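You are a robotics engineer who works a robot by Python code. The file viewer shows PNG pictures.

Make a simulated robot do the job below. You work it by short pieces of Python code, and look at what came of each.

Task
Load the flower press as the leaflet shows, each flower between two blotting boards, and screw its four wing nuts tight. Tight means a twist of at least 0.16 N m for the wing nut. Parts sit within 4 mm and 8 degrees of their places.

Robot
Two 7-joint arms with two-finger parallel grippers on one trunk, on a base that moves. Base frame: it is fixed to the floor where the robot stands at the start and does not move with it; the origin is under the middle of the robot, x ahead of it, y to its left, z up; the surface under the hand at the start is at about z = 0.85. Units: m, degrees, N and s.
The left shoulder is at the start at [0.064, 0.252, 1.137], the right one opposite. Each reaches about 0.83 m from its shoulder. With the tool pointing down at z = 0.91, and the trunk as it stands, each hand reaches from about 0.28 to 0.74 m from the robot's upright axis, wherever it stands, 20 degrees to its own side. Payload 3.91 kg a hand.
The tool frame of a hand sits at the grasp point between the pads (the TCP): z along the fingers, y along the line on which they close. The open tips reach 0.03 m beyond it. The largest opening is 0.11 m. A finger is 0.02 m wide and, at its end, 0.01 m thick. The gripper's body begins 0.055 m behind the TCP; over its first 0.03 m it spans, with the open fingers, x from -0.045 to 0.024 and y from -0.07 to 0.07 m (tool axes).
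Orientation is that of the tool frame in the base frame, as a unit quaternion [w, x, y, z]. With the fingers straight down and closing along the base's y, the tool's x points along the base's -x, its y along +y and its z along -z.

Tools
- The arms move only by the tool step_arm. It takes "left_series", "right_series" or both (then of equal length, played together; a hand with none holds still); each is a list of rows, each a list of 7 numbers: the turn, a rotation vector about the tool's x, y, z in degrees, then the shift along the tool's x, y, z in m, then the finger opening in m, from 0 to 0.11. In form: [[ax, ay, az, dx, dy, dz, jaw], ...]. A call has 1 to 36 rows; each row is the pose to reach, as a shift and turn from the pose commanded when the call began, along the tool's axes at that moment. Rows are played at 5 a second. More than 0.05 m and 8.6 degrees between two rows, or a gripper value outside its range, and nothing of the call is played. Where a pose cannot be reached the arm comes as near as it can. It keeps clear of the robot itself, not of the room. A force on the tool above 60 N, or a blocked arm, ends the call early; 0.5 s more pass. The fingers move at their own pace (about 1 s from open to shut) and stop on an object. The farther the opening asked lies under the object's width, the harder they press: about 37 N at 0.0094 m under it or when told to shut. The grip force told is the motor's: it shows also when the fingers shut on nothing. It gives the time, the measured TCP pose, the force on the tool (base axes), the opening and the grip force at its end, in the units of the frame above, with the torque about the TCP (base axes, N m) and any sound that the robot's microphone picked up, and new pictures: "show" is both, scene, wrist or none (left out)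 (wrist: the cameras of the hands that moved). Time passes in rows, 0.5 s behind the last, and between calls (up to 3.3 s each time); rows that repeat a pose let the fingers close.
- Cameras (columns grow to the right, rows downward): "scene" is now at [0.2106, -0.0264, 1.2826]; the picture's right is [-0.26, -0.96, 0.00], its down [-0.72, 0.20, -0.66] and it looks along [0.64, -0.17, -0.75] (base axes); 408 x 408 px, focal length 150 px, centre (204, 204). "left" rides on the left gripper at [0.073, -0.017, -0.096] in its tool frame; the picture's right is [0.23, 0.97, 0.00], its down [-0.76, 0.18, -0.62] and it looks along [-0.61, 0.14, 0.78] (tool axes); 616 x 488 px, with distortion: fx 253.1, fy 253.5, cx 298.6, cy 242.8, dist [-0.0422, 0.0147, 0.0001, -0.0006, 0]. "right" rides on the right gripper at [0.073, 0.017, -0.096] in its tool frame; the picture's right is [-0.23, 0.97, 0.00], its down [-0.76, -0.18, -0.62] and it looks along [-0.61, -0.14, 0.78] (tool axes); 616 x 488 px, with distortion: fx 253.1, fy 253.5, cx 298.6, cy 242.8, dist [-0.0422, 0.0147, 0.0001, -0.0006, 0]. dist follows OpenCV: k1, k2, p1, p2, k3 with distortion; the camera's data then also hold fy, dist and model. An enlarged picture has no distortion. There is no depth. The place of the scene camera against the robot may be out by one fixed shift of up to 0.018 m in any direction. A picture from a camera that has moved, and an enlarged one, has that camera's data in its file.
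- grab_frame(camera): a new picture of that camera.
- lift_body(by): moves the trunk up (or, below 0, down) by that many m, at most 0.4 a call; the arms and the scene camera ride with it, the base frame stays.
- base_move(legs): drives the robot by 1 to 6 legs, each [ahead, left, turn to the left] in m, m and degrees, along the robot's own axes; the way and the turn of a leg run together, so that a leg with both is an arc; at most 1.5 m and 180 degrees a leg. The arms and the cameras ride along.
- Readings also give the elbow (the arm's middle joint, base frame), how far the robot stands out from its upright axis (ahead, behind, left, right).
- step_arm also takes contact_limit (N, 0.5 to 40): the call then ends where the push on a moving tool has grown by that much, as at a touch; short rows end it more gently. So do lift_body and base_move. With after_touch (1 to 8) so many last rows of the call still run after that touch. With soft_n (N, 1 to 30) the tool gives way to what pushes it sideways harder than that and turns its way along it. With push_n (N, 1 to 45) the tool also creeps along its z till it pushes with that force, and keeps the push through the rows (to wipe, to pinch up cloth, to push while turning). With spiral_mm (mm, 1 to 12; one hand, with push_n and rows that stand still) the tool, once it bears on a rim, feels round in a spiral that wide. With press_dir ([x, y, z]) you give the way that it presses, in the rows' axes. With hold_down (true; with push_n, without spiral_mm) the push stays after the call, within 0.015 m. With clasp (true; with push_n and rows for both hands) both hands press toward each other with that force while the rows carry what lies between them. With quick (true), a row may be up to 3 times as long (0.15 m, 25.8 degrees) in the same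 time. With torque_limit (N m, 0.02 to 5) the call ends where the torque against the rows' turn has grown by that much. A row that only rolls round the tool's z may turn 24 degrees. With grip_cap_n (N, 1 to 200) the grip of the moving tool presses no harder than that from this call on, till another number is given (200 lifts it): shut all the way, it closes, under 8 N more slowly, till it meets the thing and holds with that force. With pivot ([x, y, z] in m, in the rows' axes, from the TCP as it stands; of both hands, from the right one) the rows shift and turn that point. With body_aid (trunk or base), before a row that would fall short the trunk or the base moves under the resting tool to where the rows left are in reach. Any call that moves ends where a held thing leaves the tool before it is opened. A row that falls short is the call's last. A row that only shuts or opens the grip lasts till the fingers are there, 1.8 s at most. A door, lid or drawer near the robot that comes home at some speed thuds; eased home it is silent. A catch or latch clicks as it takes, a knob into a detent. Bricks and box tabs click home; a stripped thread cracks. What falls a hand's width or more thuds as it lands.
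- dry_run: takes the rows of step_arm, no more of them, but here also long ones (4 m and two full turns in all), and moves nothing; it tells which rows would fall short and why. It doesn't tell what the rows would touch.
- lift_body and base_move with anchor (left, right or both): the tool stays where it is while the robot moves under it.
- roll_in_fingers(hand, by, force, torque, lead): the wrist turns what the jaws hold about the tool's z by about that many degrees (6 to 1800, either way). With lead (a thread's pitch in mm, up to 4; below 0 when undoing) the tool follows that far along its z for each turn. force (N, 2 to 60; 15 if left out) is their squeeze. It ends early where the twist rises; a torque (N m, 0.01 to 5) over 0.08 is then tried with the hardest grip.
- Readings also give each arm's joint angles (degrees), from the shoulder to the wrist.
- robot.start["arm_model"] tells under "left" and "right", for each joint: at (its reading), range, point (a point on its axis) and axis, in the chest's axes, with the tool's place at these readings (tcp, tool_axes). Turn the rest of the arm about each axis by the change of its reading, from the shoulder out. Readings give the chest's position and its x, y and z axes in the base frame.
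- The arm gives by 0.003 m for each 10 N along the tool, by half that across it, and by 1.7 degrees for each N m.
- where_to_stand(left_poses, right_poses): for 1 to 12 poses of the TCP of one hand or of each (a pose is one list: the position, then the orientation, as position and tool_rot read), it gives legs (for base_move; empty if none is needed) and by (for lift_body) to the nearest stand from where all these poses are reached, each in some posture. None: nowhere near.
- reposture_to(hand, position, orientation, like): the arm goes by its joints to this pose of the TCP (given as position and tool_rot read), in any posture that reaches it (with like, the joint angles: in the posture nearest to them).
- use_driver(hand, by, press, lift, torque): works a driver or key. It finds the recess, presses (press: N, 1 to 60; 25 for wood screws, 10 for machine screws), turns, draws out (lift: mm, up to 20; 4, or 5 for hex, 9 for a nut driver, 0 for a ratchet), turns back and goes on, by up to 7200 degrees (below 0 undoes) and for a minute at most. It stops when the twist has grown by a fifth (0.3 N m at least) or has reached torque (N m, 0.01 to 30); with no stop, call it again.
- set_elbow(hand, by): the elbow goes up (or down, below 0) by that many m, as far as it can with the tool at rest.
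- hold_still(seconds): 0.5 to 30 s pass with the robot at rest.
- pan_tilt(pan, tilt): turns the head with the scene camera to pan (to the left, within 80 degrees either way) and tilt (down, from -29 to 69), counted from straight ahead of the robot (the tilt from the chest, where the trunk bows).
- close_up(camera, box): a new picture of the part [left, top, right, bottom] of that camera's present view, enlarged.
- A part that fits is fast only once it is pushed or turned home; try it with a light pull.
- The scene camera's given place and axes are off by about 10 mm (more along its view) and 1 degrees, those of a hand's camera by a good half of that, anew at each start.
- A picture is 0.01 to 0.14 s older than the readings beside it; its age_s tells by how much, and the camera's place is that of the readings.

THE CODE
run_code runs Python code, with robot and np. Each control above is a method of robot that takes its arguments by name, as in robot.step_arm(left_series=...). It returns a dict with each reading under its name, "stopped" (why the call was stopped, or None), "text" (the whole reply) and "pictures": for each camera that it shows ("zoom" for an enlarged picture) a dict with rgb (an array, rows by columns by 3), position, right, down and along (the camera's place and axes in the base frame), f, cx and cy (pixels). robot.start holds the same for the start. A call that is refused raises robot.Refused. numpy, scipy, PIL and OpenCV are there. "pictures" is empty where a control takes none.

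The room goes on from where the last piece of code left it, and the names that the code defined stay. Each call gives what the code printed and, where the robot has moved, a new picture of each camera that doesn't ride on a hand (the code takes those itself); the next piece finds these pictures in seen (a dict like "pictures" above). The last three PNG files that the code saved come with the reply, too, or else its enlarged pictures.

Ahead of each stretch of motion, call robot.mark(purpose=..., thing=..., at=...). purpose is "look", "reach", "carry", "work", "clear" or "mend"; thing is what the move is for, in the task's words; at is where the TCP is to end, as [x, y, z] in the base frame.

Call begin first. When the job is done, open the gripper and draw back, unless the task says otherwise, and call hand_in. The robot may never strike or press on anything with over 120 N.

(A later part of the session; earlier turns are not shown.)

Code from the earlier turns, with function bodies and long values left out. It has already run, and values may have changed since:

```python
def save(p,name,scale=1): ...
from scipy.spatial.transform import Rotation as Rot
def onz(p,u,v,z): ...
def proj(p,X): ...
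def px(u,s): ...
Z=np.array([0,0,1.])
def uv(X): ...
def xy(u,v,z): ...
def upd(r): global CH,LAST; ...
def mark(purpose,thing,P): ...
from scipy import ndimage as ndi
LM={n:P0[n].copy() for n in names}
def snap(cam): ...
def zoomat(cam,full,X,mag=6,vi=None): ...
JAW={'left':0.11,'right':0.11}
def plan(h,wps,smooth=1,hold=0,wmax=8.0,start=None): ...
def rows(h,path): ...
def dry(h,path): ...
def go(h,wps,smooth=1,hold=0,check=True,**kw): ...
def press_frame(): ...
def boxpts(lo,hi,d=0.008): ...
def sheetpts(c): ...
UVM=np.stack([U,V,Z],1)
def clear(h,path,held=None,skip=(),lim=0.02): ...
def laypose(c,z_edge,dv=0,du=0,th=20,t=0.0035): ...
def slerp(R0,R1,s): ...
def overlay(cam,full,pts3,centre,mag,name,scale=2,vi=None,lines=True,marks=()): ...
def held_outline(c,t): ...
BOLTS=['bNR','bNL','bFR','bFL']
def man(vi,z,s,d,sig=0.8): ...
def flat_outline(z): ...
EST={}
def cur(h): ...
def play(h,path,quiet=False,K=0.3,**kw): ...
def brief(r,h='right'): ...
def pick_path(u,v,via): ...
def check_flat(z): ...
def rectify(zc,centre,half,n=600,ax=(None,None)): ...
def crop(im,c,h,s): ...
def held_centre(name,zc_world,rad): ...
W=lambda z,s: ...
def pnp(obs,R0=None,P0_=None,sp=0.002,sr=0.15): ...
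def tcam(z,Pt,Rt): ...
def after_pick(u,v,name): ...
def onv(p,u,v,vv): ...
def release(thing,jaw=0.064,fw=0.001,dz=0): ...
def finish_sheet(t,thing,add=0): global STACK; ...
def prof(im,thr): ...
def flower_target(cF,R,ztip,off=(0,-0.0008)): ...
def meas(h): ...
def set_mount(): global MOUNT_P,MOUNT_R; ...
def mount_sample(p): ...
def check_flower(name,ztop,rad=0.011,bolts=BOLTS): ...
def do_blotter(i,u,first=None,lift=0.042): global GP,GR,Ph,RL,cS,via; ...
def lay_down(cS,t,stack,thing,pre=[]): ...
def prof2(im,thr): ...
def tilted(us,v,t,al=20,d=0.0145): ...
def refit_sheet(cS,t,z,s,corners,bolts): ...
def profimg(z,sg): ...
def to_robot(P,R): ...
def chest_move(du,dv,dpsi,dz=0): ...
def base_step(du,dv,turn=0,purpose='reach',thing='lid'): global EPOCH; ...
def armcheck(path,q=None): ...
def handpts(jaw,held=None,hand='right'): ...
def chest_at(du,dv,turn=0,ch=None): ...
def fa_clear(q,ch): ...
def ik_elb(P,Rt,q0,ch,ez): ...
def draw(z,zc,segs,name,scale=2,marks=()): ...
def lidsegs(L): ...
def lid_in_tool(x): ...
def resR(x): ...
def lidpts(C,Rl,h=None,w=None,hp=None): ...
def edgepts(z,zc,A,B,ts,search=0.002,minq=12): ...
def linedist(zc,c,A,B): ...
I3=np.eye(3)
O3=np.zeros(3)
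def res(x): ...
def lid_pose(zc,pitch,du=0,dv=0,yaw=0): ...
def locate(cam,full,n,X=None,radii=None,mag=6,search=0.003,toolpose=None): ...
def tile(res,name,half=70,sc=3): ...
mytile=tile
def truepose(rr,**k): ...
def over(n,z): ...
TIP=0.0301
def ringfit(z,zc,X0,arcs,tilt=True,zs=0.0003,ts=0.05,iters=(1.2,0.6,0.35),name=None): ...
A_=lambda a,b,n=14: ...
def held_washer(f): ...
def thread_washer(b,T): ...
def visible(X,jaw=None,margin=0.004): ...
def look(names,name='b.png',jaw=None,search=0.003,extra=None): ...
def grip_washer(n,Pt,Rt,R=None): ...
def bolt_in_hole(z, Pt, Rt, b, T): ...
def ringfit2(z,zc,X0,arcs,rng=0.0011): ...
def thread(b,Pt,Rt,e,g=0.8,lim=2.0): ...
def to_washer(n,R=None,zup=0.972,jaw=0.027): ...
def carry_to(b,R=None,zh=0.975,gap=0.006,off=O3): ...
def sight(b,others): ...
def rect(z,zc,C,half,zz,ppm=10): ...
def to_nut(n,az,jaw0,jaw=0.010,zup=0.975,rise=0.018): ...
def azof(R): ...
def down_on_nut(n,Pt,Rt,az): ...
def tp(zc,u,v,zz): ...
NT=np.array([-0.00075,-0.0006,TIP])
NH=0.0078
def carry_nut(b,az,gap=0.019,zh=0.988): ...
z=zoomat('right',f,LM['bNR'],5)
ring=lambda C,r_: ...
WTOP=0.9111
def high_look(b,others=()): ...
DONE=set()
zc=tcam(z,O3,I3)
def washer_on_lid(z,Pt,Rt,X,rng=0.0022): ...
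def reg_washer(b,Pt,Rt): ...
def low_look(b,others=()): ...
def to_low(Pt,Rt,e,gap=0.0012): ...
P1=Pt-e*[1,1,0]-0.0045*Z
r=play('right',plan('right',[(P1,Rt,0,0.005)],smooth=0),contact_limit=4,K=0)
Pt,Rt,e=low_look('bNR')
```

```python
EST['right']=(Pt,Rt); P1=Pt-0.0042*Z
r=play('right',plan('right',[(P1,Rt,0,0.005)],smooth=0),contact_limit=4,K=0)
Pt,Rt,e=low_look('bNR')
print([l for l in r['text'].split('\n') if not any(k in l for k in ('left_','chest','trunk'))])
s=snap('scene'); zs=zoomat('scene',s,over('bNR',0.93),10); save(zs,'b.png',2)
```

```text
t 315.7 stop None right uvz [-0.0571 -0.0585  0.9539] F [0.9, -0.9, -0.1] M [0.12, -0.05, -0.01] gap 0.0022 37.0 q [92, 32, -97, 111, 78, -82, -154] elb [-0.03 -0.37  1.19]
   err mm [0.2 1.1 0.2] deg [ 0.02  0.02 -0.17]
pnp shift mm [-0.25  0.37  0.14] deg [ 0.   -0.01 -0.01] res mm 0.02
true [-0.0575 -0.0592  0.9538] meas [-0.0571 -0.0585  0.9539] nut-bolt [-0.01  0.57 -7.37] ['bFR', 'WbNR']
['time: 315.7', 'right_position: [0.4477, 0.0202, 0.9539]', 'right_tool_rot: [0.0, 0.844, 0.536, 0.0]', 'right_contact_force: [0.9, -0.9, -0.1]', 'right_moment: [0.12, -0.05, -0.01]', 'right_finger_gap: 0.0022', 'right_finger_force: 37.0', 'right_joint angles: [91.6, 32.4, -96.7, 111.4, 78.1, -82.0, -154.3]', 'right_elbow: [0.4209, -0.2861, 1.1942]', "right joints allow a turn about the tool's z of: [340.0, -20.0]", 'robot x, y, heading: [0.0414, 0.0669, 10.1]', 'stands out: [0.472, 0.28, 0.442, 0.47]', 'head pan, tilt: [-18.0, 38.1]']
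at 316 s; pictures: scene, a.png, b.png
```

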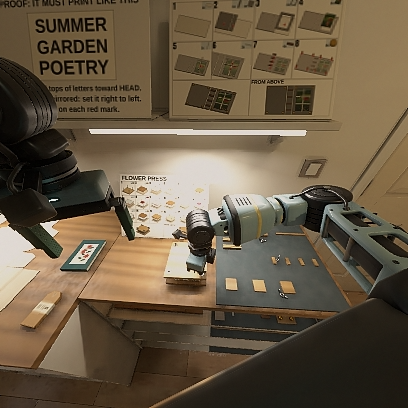

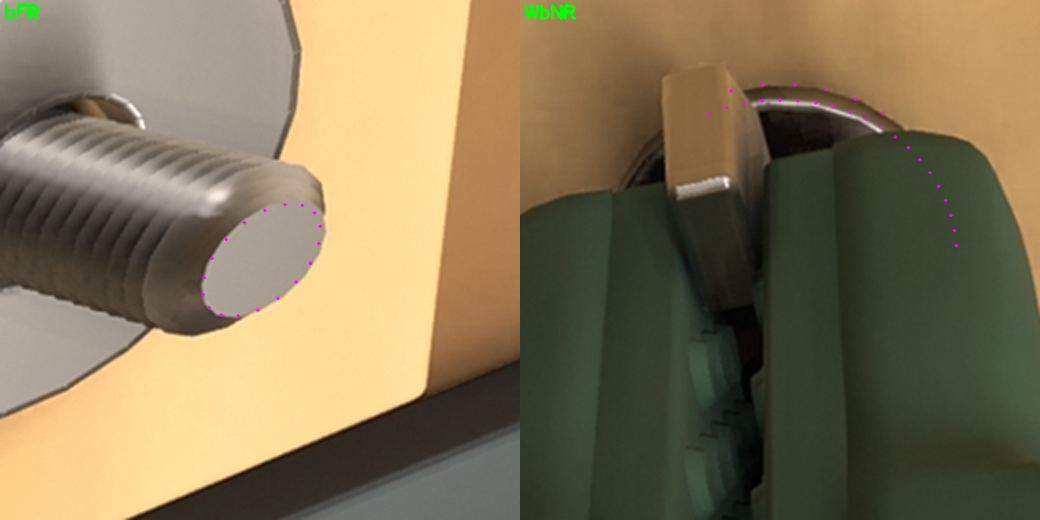

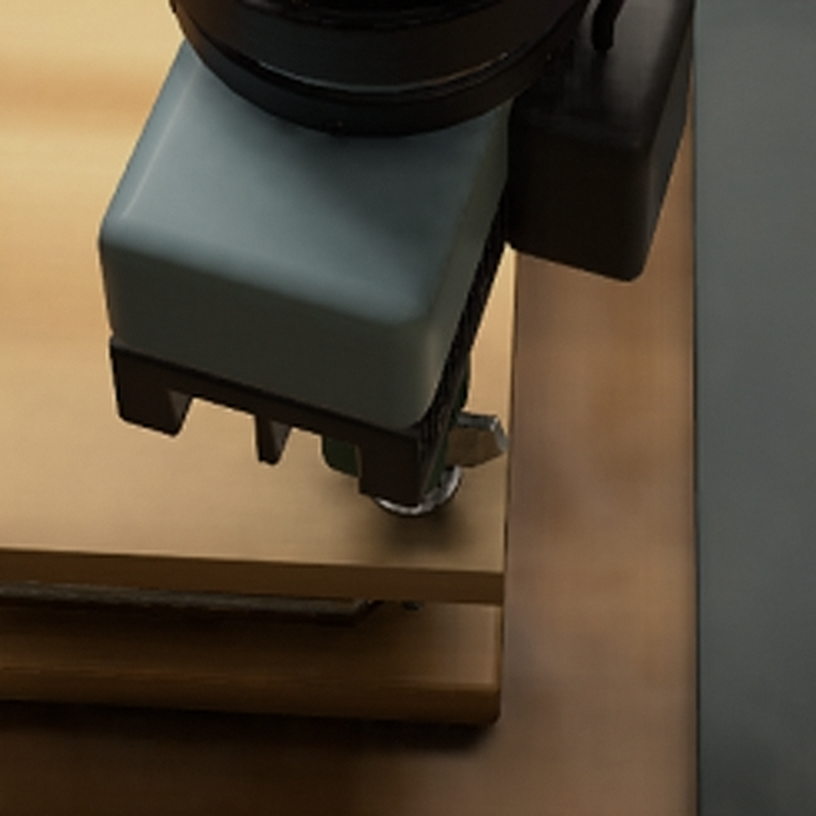

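```python
EST['right']=(Pt,Rt)
mark('work','wing nut',Pt)
r=play('right',[(Pt,Rt,0.018)]*2,K=0)
print([l for l in r['text'].split('\n') if not any(k in l for k in ('left_','chest','trunk'))])
f=snap('right'); z=zoomat('right',f,over('bNR',0.918),6); save(z,'b.png',2)
s=snap('scene'); zs=zoomat('scene',s,over('bNR',0.93),10); save(zs,'a.png',2)
```

```text
t 316.5 stop None right uvz [-0.0572 -0.0584  0.9538] F [0.3, -0.6, -0.6] M [0.0, -0.01, 0.01] gap 0.0182 0.1 q [92, 32, -97, 111, 78, -82, -154] elb [-0.02 -0.36  1.19]
   err mm [ 0.3  0.8 -0. ] deg [ 0.02  0.03 -0.15]
['time: 316.5', 'right_position: [0.4476, 0.0203, 0.9538]', 'right_tool_rot: [0.0, 0.844, 0.536, 0.0]', 'right_contact_force: [0.3, -0.6, -0.6]', 'right_mean force: [0.0, -0.4, 0.38]', 'right_moment: [0.0, -0.01, 0.01]', 'right_finger_gap: 0.0182', 'right_finger_force: 0.1', 'right_joint angles: [91.6, 32.4, -96.7, 111.4, 78.1, -82.1, -154.3]', 'right_elbow: [0.4215, -0.2847, 1.1919]', "right joints allow a turn about the tool's z of: [340.0, -20.0]", 'robot x, y, heading: [0.0414, 0.0669, 10.1]', 'stands out: [0.472, 0.28, 0.442, 0.469]', 'head pan, tilt: [-18.0, 38.1]']
at 317 s; pictures: scene, b.png, a.png
```

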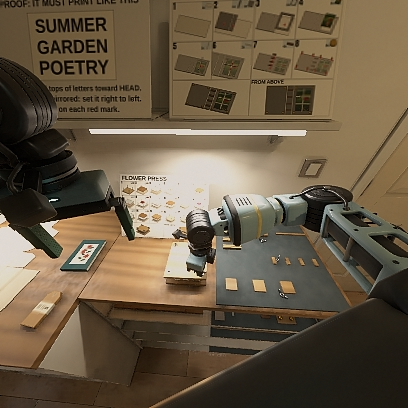

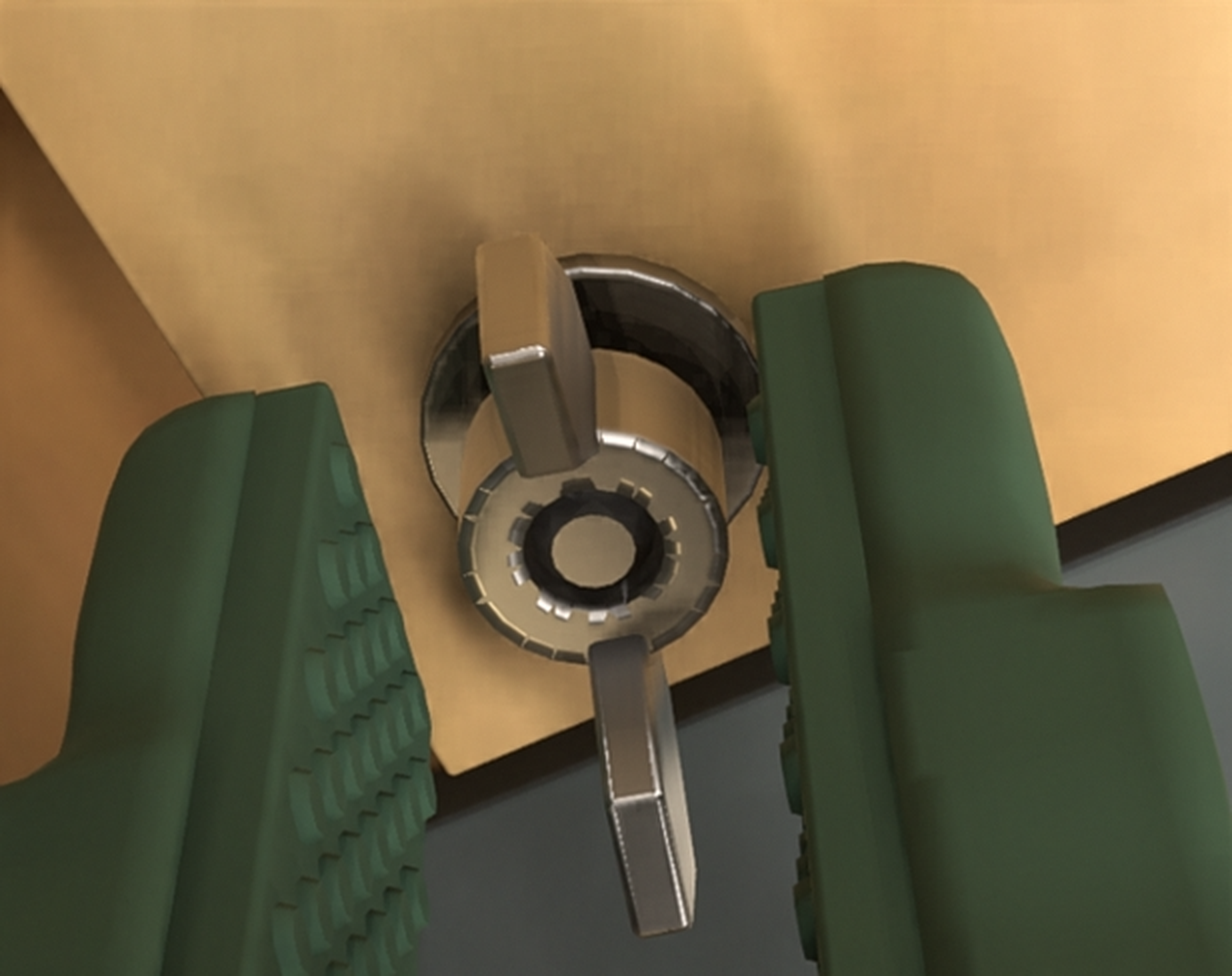

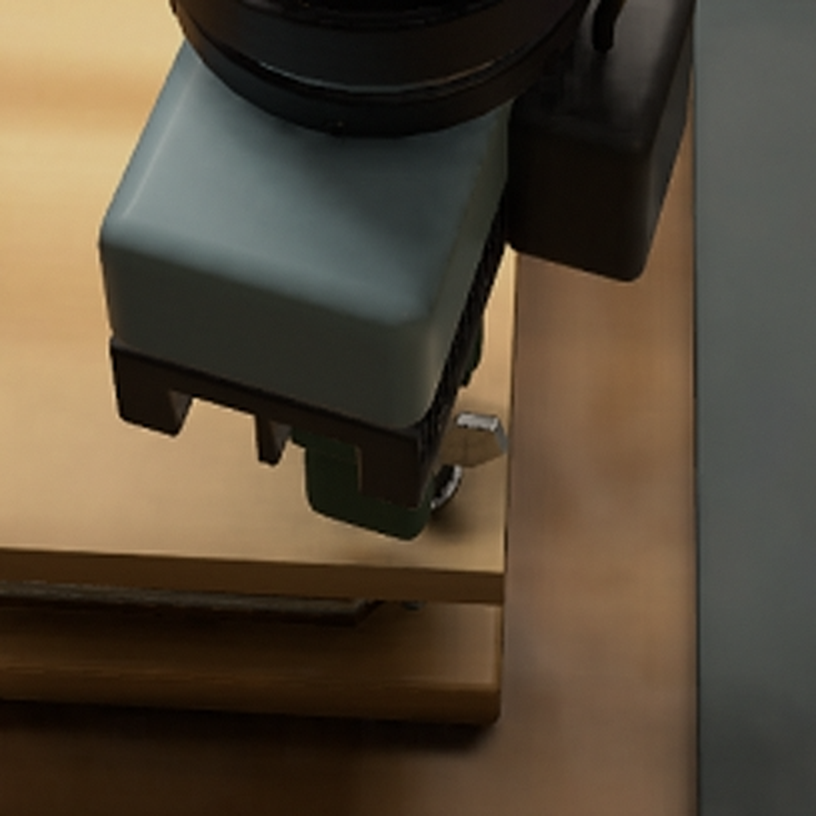

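```python
def bolt_top(b,others=()):
    f=snap('right'); Pc,Rc=cur('right'); rr={}
    for n in [k for k in BOLTS if k!=b]+list(others):
        if visible(LM[n],JAW['right']):
            d=locate('right',f,n,toolpose=(Pc,Rc),search=0.003)
            if d and 15<d['c'][0]<601 and 15<d['c'][1]<473: rr[n]=d
    z=zoomat('right',f,LM[b],6); zc=tcam(z,O3,I3)
    Xb,_,p2=ringfit2(z,zc,Rc.T@(LM[b]-Pc),[(0.0019,0,A_(0,350,30))],rng=0.0022)
    rr[b]=dict(z=z,c=proj(zc,Xb)[0],pts=np.repeat(p2,2,0)); Pt,Rt=truepose(rr,sp=0.002 if len(rr)>1 else 0.0008)
    X=onz(tcam(z,Pt,Rt),*rr[b]['c'],0.9233); T=Rt.T@(X-Pt); print('true',np.round(uv(Pt),4),'meas',np.round(uv(meas('right')[0]),4),'bolt in tool',np.round(T*1000,2),list(rr))
    mytile(rr,'a.png',200,2 if len(rr)<3 else 1); return Pt,Rt,T,z
Pt,Rt,T,z=bolt_top('bNR')
zc=tcam(z,Pt,Rt)
for zz in (0.9225,0.9235,0.9245):
    Xh,sc_,pts=ringfit2(z,tcam(z,O3,I3),Rt.T@(over('bNR',zz)-Pt),[(0.0062,0,A_(-100,-10,14)),(0.0062,0,A_(40,160,14)),(0.0062,0,A_(200,260,10))],rng=0.001); print(zz,np.round((Xh-T)*1000,2),round(sc_,2))
AX=np.array([0.0002,-0.00055,0])
EST['right']=(Pt,Rt); P1=Pt+Rt@((T-AX)*[1,1,0]); P1[2]=0.9175+TIP; print(np.round((P1-Pt)@UVM*1000,2))
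r=play('right',[((Pt+P1)/2,Rt,0.018),(P1,Rt,0.018),(P1,Rt,0.018)],K=0)
Pt,Rt,T,z=bolt_top('bNR')
```

```text
pnp shift mm [-0.03 -0.04 -0.14] deg [-0. -0. -0.] res mm 0.01
true [-0.0575 -0.0593  0.9537] meas [-0.0572 -0.0584  0.9538] bolt in tool [-1.25 -0.45 30.39] ['bFR', 'bNR']
0.9225 [-0.52  0.26  0.8 ] 15.17
0.9235 [ 0.13  0.37 -0.2 ] 15.21
0.9245 [ 0.78  0.47 -1.2 ] 14.55
[-0.25 -1.43 -6.09]
t 317.2 stop None right uvz [-0.0564 -0.061   0.9476] F [-0.4, 1.1, 0.3] M [0.03, 0.01, 0.04] gap 0.0182 0.0 q [91, 33, -97, 111, 77, -82, -154] elb [-0.03 -0.37  1.19]
   err mm [ 1.4 -0.3  0. ] deg [ 0.02  0.03 -0.15]
pnp shift mm [ 0.45 -0.19  0.67] deg [-0.   -0.    0.01] res mm 0.02
true [-0.0573 -0.0609  0.9483] meas [-0.0564 -0.061   0.9476] bolt in tool [ 0.29 -1.03 24.97] ['bFR', 'bNR']
at 317 s; pictures: scene, a.png
```

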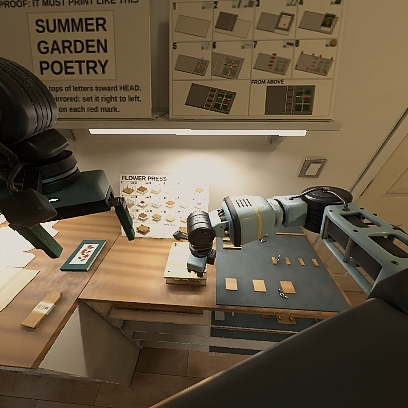

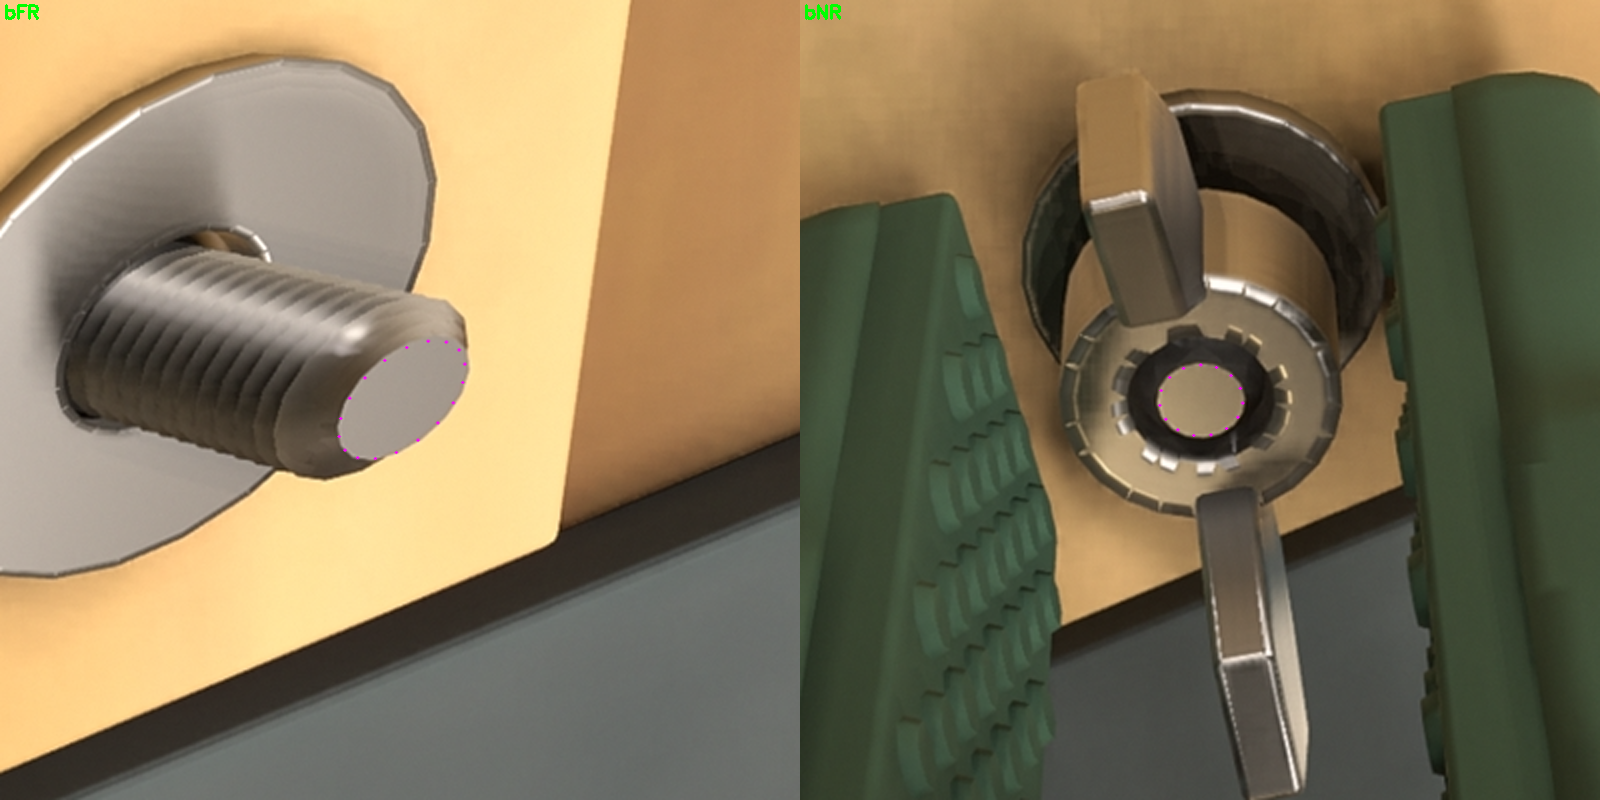

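```python
EST['right']=(Pt,Rt); P1=Pt+Rt@((T-AX)*[1,1,0])
r=play('right',[(P1,Rt,0.007)]*2,K=0,grip_cap_n=200)
def roll(deg,jaw,step=24.0,lead=0.001,**kw):
    n=int(np.ceil(abs(deg)/step-1e-9)); a=np.linspace(0,deg,n+1)[1:]; P0_,R0_=cur('right')
    rw=[[0,0,float(x),0,0,float(lead*x/360),jaw] for x in a]
    r=upd(robot.step_arm(right_series=rw,**kw)); JAW['right']=jaw
    if r['stopped']: EST['right']=meas('right')
    else: EST['right']=(P0_+R0_[:,2]*lead*deg/360,R0_@Rot.from_rotvec([0,0,np.radians(deg)]).as_matrix())
    brief(r); return r
try: r=roll(312,0.007,torque_limit=0.1)
except robot.Refused as ex: print('refused',ex)
print([l for l in r['text'].split('\n') if not any(k in l for k in ('left_','chest','trunk'))])
f=snap('right'); z=zoomat('right',f,over('bNR',0.918),6); save(z,'b.png',2)
```

```text
t 318.0 stop None right uvz [-0.0568 -0.0607  0.9475] F [0.3, 0.2, 0.8] M [-0.01, 0.0, 0.02] gap 0.0119 20.8 q [91, 33, -97, 112, 77, -82, -154] elb [-0.03 -0.37  1.19]
   err mm [ 0.9 -0.  -0.8] deg [ 0.02  0.03 -0.16]
t 321.1 stop None right uvz [-0.0568 -0.0607  0.9475] F [0.5, 0.6, 3.3] M [0.01, -0.02, 0.03] gap 0.0119 20.8 q [66, 30, -67, 111, 63, -104, 150] elb [-0.07 -0.37  1.08]
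['time: 321.1', 'right_position: [0.4475, 0.018, 0.9475]', 'right_tool_rot: [-0.001, 0.554, 0.832, -0.001]', 'right_contact_force: [0.5, 0.6, 3.3]', 'right_moment: [0.01, -0.02, 0.03]', 'right_finger_gap: 0.0119', 'right_finger_force: 20.8', 'right_joint angles: [65.7, 29.5, -67.1, 111.2, 62.6, -103.5, 149.6]', 'right_elbow: [0.38, -0.2796, 1.077]', "right joints allow a turn about the tool's z of: [30.0, -330.0]", 'robot x, y, heading: [0.0414, 0.0669, 10.1]', 'stands out: [0.449, 0.28, 0.442, 0.463]', 'head pan, tilt: [-18.0, 38.1]']
at 321 s; pictures: scene, b.png
```

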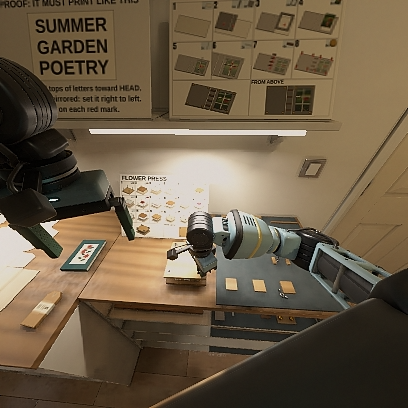

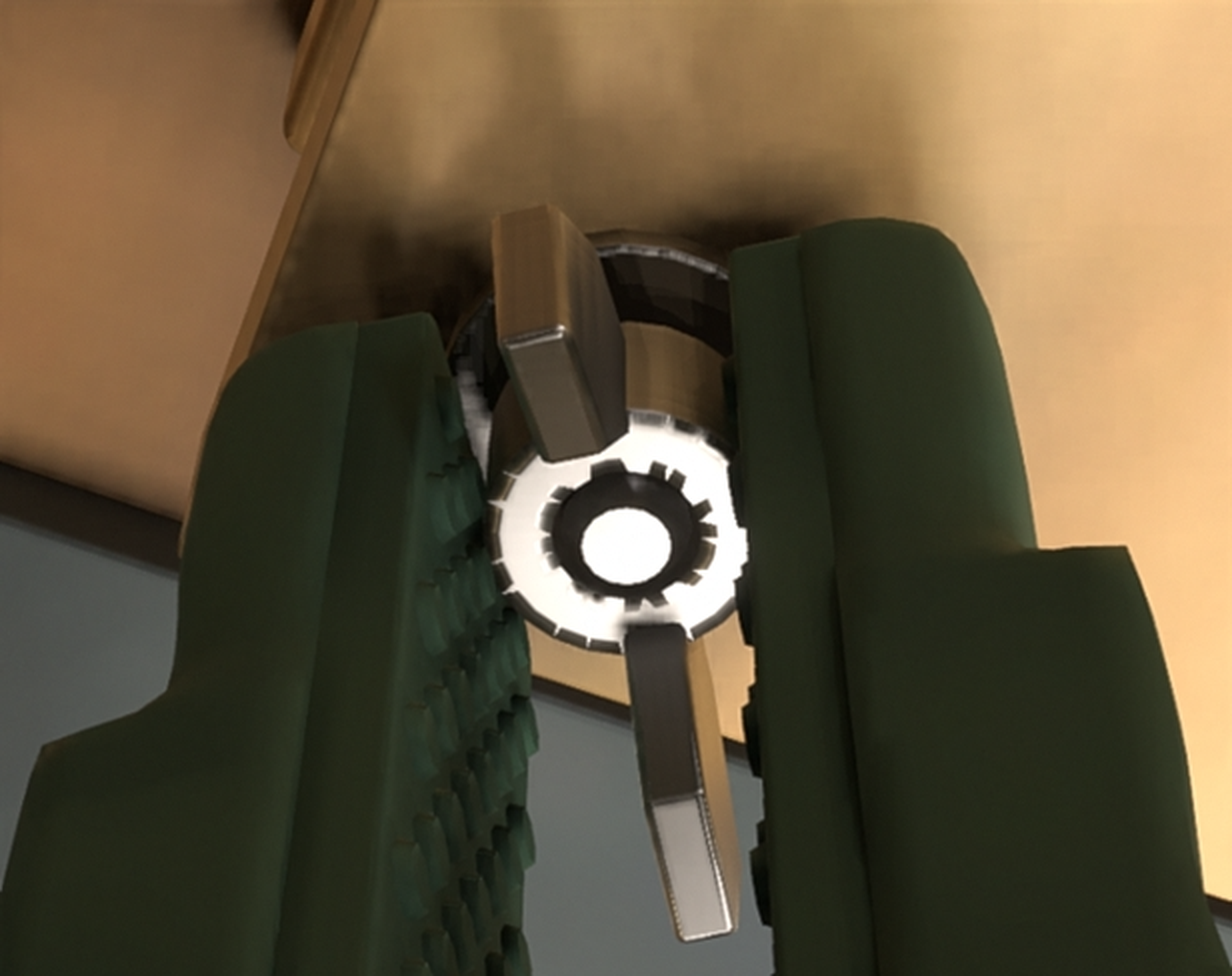

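```python
def stroke(back=180,fwd=180,jaw=0.007,wide=0.044,lead=0.001,shift=O3,**kw):
    P0_,R0_=cur('right'); sx,sy,sz=[float(a) for a in shift]
    nb=int(np.ceil(back/23.9)); rw=[[0,0,0,0,0,0,wide]]+[[0,0,float(-back*(i+1)/nb),sx*(i+1)/nb,sy*(i+1)/nb,sz*(i+1)/nb,wide] for i in range(nb)]
    rw+=[rw[-1][:],rw[-1][:6]+[jaw]]
    nf=int(np.ceil(fwd/23.9)) if fwd else 0
    rw+=[[0,0,float(-back+fwd*(i+1)/nf),sx,sy,sz+float(lead*fwd*(i+1)/nf/360),jaw] for i in range(nf)]
    r=upd(robot.step_arm(right_series=rw,**kw)); JAW['right']=jaw
    if r['stopped']: EST['right']=meas('right')
    else: EST['right']=(P0_+R0_@np.array(rw[-1][3:6]),R0_@Rot.from_rotvec([0,0,np.radians(rw[-1][2])]).as_matrix())
    brief(r); return r
def nut_state(b,others=()):
    Pt,Rt,T,z=bolt_top(b,others); zc=tcam(z,O3,I3); best=(-1,)
    im=np.asarray(z['rgb'],float); gm=np.sqrt(sum(ndi.sobel(ndi.gaussian_filter(im[...,k],1),0)**2+ndi.sobel(ndi.gaussian_filter(im[...,k],1),1)**2 for k in range(3)))**0.5
    a=np.radians(np.r_[np.linspace(25,70,12),np.linspace(115,160,12),np.linspace(200,250,12)])
    for dz in np.arange(-0.001,0.0075,0.00005):
        X=T+np.stack([0.0061*np.cos(a),0.0061*np.sin(a),0*a+dz],1); p=proj(zc,X); sc=ndi.map_coordinates(gm,p[:,::-1].T,order=1).mean()
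        if sc>best[0]: best=(sc,dz,p)
    print('hub top below bolt top mm',round(best[1]*1000,2)); mytile({b:dict(z=z,c=proj(zc,T)[0],pts=np.repeat(best[2],2,0))},'b.png',200,2)
    return Pt,Rt,T,best[1]
Pt,Rt,T,dz=nut_state('bNR')
mark('work','wing nut',over('bNR',0.9445))
r=stroke()
Pt,Rt,T,dz=nut_state('bNR')
```

```text
pnp shift mm [ 0.2   0.39 -0.17] deg [ 0.01 -0.   -0.  ] res mm 0.03
true [-0.0576 -0.0603  0.9472] meas [-0.0568 -0.0607  0.9475] bolt in tool [ 0.25 -0.61 23.93] ['bNR']
hub top below bolt top mm 1.2
t 326.5 stop None right uvz [-0.0577 -0.0603  0.9456] F [-0.7, -2.5, 0.7] M [-0.08, 0.02, 0.03] gap 0.0119 20.8 q [66, 29, -68, 111, 62, -104, 150] elb [-0.07 -0.36  1.08]
pnp shift mm [ 0.37  0.33 -0.11] deg [ 0. -0. -0.] res mm 0.04
true [-0.0574 -0.0603  0.9468] meas [-0.0577 -0.0603  0.9456] bolt in tool [ 0.41 -0.72 23.49] ['bNR']
hub top below bolt top mm 1.8
at 326 s; pictures: scene, a.png, b.png
```

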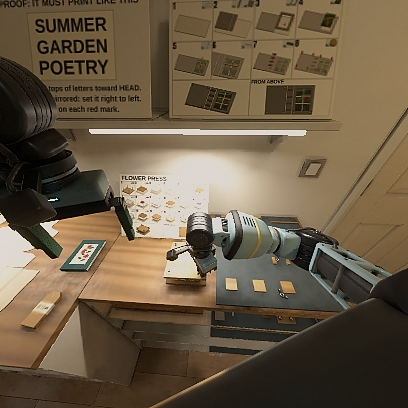

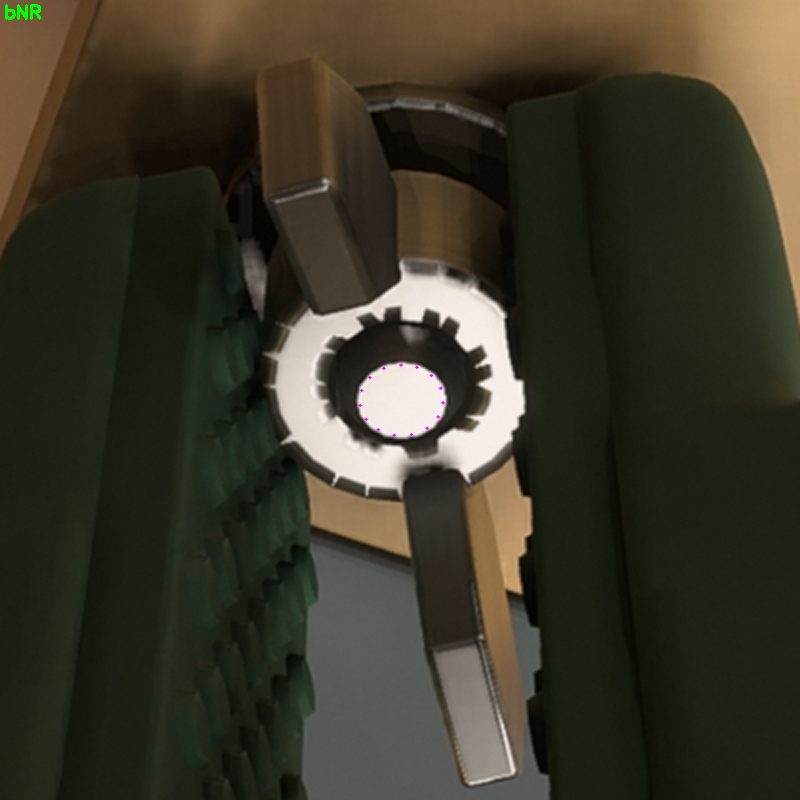

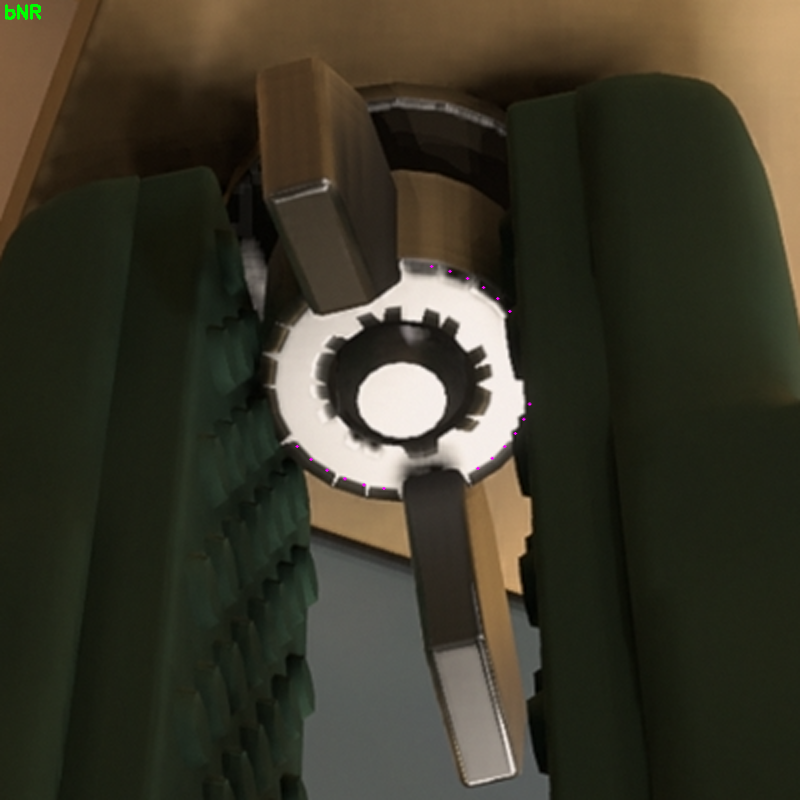

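```python
def run_down(b,nmax,jaw=0.0092,lim=0.09):
    for i in range(nmax):
        r=stroke(fwd=0,jaw=jaw)
        r=roll(180,jaw,torque_limit=lim)
        if r['stopped']: return r
    return r
r=run_down('bNR',2)
Pt,Rt,T,dz=nut_state('bNR')
```

```text
t 330.0 stop None right uvz [-0.0592 -0.0597  0.9462] F [0.7, 0.3, -0.2] M [-0.01, 0.0, -0.05] gap 0.012 12.1 q [83, 33, -87, 112, 73, -89, -24] elb [-0.04 -0.37  1.15]
t 332.1 stop None right uvz [-0.0578 -0.0599  0.9468] F [-0.5, 0.1, 2.1] M [-0.02, 0.02, 0.04] gap 0.0116 10.5 q [67, 30, -68, 111, 63, -103, 150] elb [-0.06 -0.36  1.08]
t 335.6 stop None right uvz [-0.0577 -0.0603  0.9465] F [0.9, 0.3, -0.8] M [0.04, 0.0, -0.03] gap 0.0116 8.9 q [84, 33, -88, 111, 73, -88, -24] elb [-0.03 -0.37  1.15]
t 337.7 stop None right uvz [-0.0574 -0.0603  0.9456] F [-0.9, 0.0, -0.4] M [0.02, 0.01, 0.04] gap 0.0116 8.6 q [66, 30, -68, 111, 63, -102, 150] elb [-0.07 -0.36  1.08]
pnp shift mm [ 0.12  0.5  -0.24] deg [ 0.01 -0.   -0.  ] res mm 0.04
true [-0.0576 -0.0602  0.9457] meas [-0.0574 -0.0603  0.9456] bolt in tool [ 0.1  -0.6  22.36] ['bNR']
hub top below bolt top mm 2.65
at 338 s; pictures: scene, a.png, b.png
```

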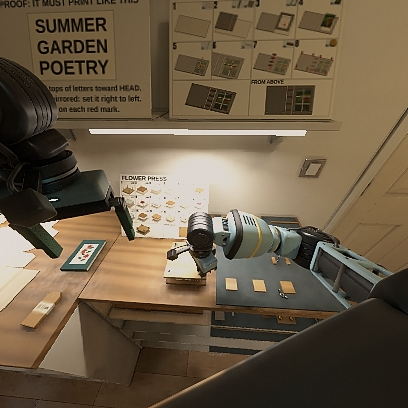

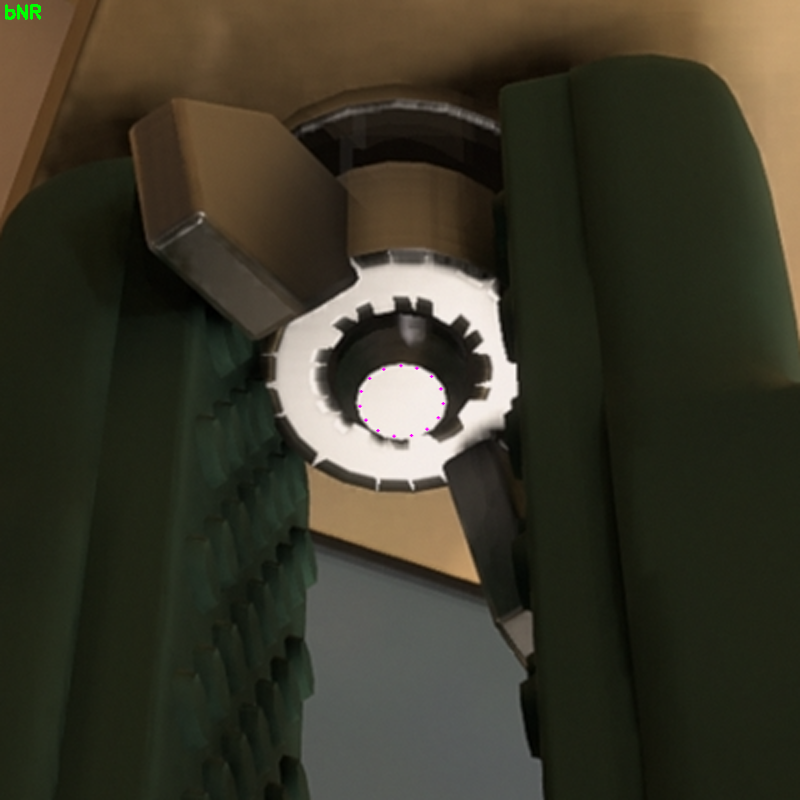

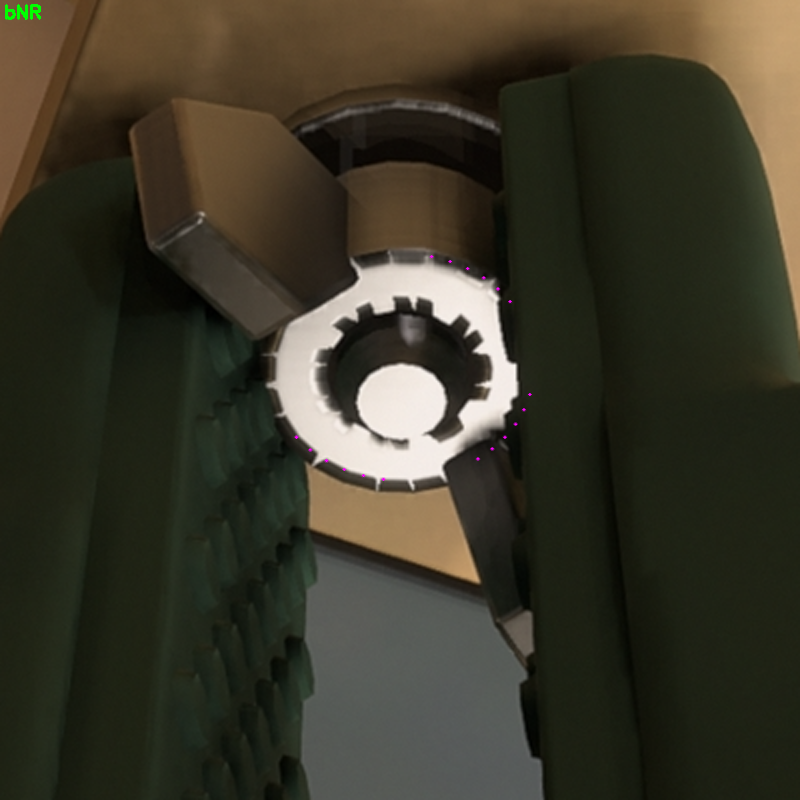

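```python
r=run_down('bNR',3,jaw=0.0075,lim=0.1)
print([l for l in r['text'].split('\n') if not any(k in l for k in ('left_','chest','trunk'))])
Pt,Rt,T,dz=nut_state('bNR')
```

```text
t 341.2 stop None right uvz [-0.0576 -0.0604  0.9456] F [-0.2, 0.1, -0.5] M [0.01, 0.03, 0.05] gap 0.0115 15.2 q [83, 33, -88, 111, 73, -88, -24] elb [-0.04 -0.37  1.16]
t 343.3 stop None right uvz [-0.0574 -0.0608  0.9451] F [-0.3, -0.9, -0.1] M [0.0, 0.01, 0.05] gap 0.0115 15.2 q [67, 30, -69, 111, 63, -102, 151] elb [-0.06 -0.37  1.08]
t 346.5 stop None right uvz [-0.0571 -0.0617  0.945 ] F [-0.1, 0.8, -1.0] M [0.02, -0.03, 0.0] gap 0.0115 16.6 q [83, 33, -89, 111, 73, -88, -24] elb [-0.04 -0.37  1.15]
t 348.7 stop None right uvz [-0.0574 -0.0596  0.9436] F [-1.5, -1.3, 0.4] M [0.03, 0.12, 0.04] gap 0.0115 16.4 q [67, 30, -69, 111, 63, -102, 150] elb [-0.06 -0.37  1.09]
t 351.9 stop None right uvz [-0.0578 -0.0596  0.9439] F [1.1, 0.3, 0.1] M [0.03, -0.03, 0.02] gap 0.0115 16.5 q [83, 33, -88, 111, 73, -88, -24] elb [-0.03 -0.37  1.16]
t 354.1 stop None right uvz [-0.057  -0.0601  0.9437] F [-0.2, -0.1, -0.1] M [0.01, 0.02, 0.06] gap 0.0115 16.5 q [67, 30, -69, 111, 63, -102, 150] elb [-0.06 -0.37  1.08]
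['time: 354.1', 'right_position: [0.4474, 0.0186, 0.9437]', 'right_tool_rot: [0.002, 0.554, 0.833, -0.002]', 'right_contact_force: [-0.2, -0.1, -0.1]', 'right_moment: [0.01, 0.02, 0.06]', 'right_finger_gap: 0.0115', 'right_finger_force: 16.5', 'right_joint angles: [67.1, 30.1, -69.3, 111.1, 63.1, -101.9, 150.3]', 'right_elbow: [0.383, -0.2776, 1.0839]', "right joints allow a turn about the tool's z of: [30.0, -330.0]", 'robot x, y, heading: [0.0414, 0.0669, 10.1]', 'stands out: [0.448, 0.28, 0.442, 0.465]', 'head pan, tilt: [-18.0, 38.1]']
pnp shift mm [ 0.27  0.39 -0.16] deg [ 0. -0. -0.] res mm 0.04
true [-0.0575 -0.0603  0.9442] meas [-0.057  -0.0601  0.9437] bolt in tool [ 0.29 -0.67 20.94] ['bNR']
hub top below bolt top mm 4.0
at 354 s; pictures: scene, a.png, b.png
```

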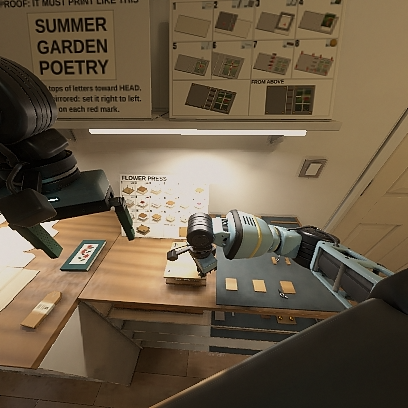

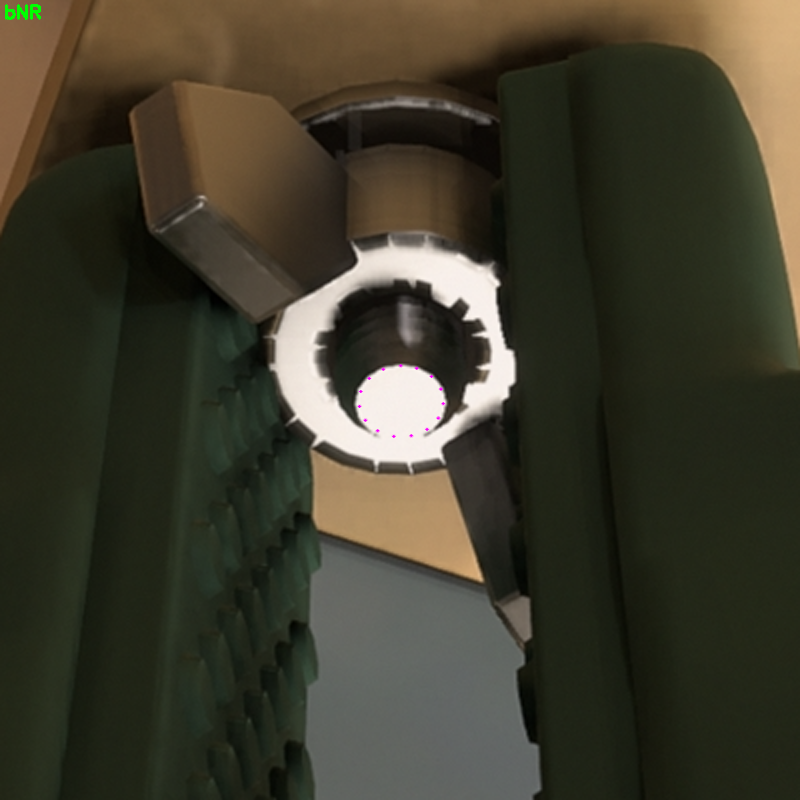

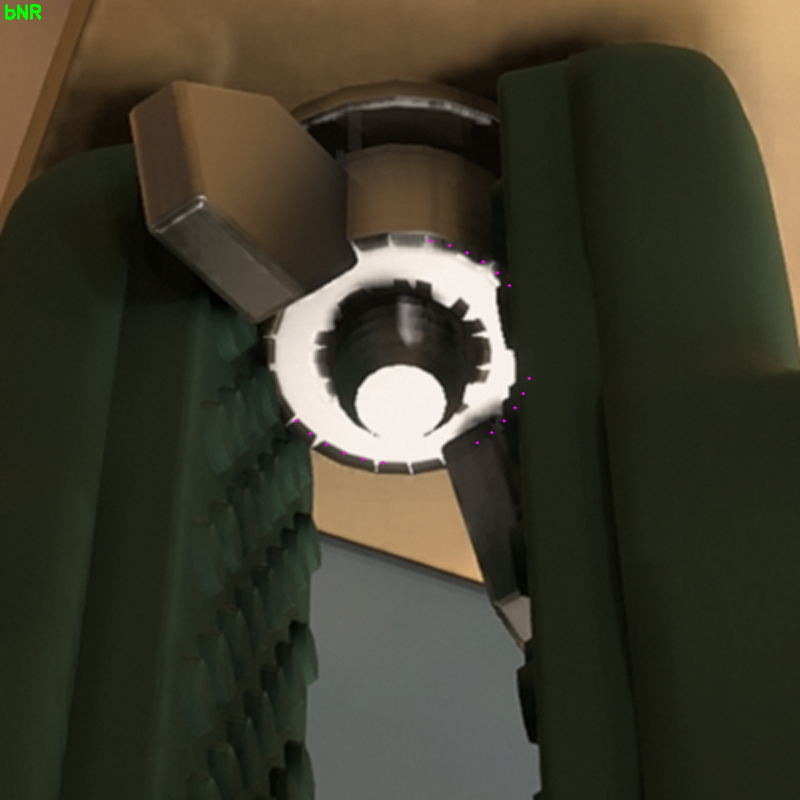

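```python
s0=snap('scene'); z0=zoomat('scene',s0,xy(0,0,0.91),6)
r=stroke(fwd=0,jaw=0.005)
r=roll(180,0.005,step=12,torque_limit=0.1)
print([l for l in r['text'].split('\n') if not any(k in l for k in ('left_','chest','trunk'))])
print('az',azof(meas('right')[1]))
Pt,Rt,T,dz=nut_state('bNR')
s=snap('scene'); zs=zoomat('scene',s,xy(0,0,0.91),6); save(zs,'c.png',2)
```

```text
t 357.3 stop None right uvz [-0.0571 -0.0598  0.9442] F [-1.0, -1.4, -0.1] M [-0.03, 0.03, 0.02] gap 0.0114 23.5 q [83, 33, -89, 111, 73, -88, -24] elb [-0.04 -0.37  1.16]
t 358.9 stop stopped in row 6 (right hand): the torque grew by the amount asked; the commanded pose is now the measured one right uvz [-0.0569 -0.0599  0.9441] F [0.1, 1.4, -0.3] M [-0.01, -0.01, -0.15] gap 0.0116 21.0 q [79, 33, -83, 111, 71, -92, 28] elb [-0.04 -0.37  1.14]
    ['stopped in row 6 (right hand): the torque grew by the amount asked; the commanded pose is now the measured one']
['time: 358.9', 'right_position: [0.4476, 0.0188, 0.9441]', 'right_tool_rot: [-0.002, -0.494, 0.869, 0.001]', 'right_contact_force: [0.1, 1.4, -0.3]', 'right_moment: [-0.01, -0.01, -0.15]', 'right_finger_gap: 0.0116', 'right_finger_force: 21.0', 'right_joint angles: [79.0, 32.7, -83.3, 111.2, 70.8, -91.5, 28.1]', 'right_elbow: [0.4061, -0.2883, 1.1355]', "right joints allow a turn about the tool's z of: [150.0, -200.0]", 'robot x, y, heading: [0.0414, 0.0669, 10.1]', 'stands out: [0.447, 0.28, 0.442, 0.471]', 'head pan, tilt: [-18.0, 38.1]', 'stopped in row 6 (right hand): the torque grew by the amount asked; the commanded pose is now the measured one']
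az 250.1144780951649
pnp shift mm [-1.19  1.02 -0.7 ] deg [ 0.   -0.01  0.05] res mm 0.05
true [-0.0581 -0.0589  0.9434] meas [-0.0569 -0.0599  0.9441] bolt in tool [ 1.19 -0.44 20.1 ] ['bFR', 'bNR']
hub top below bolt top mm 4.25
at 359 s; pictures: scene, a.png, b.png, c.png
```

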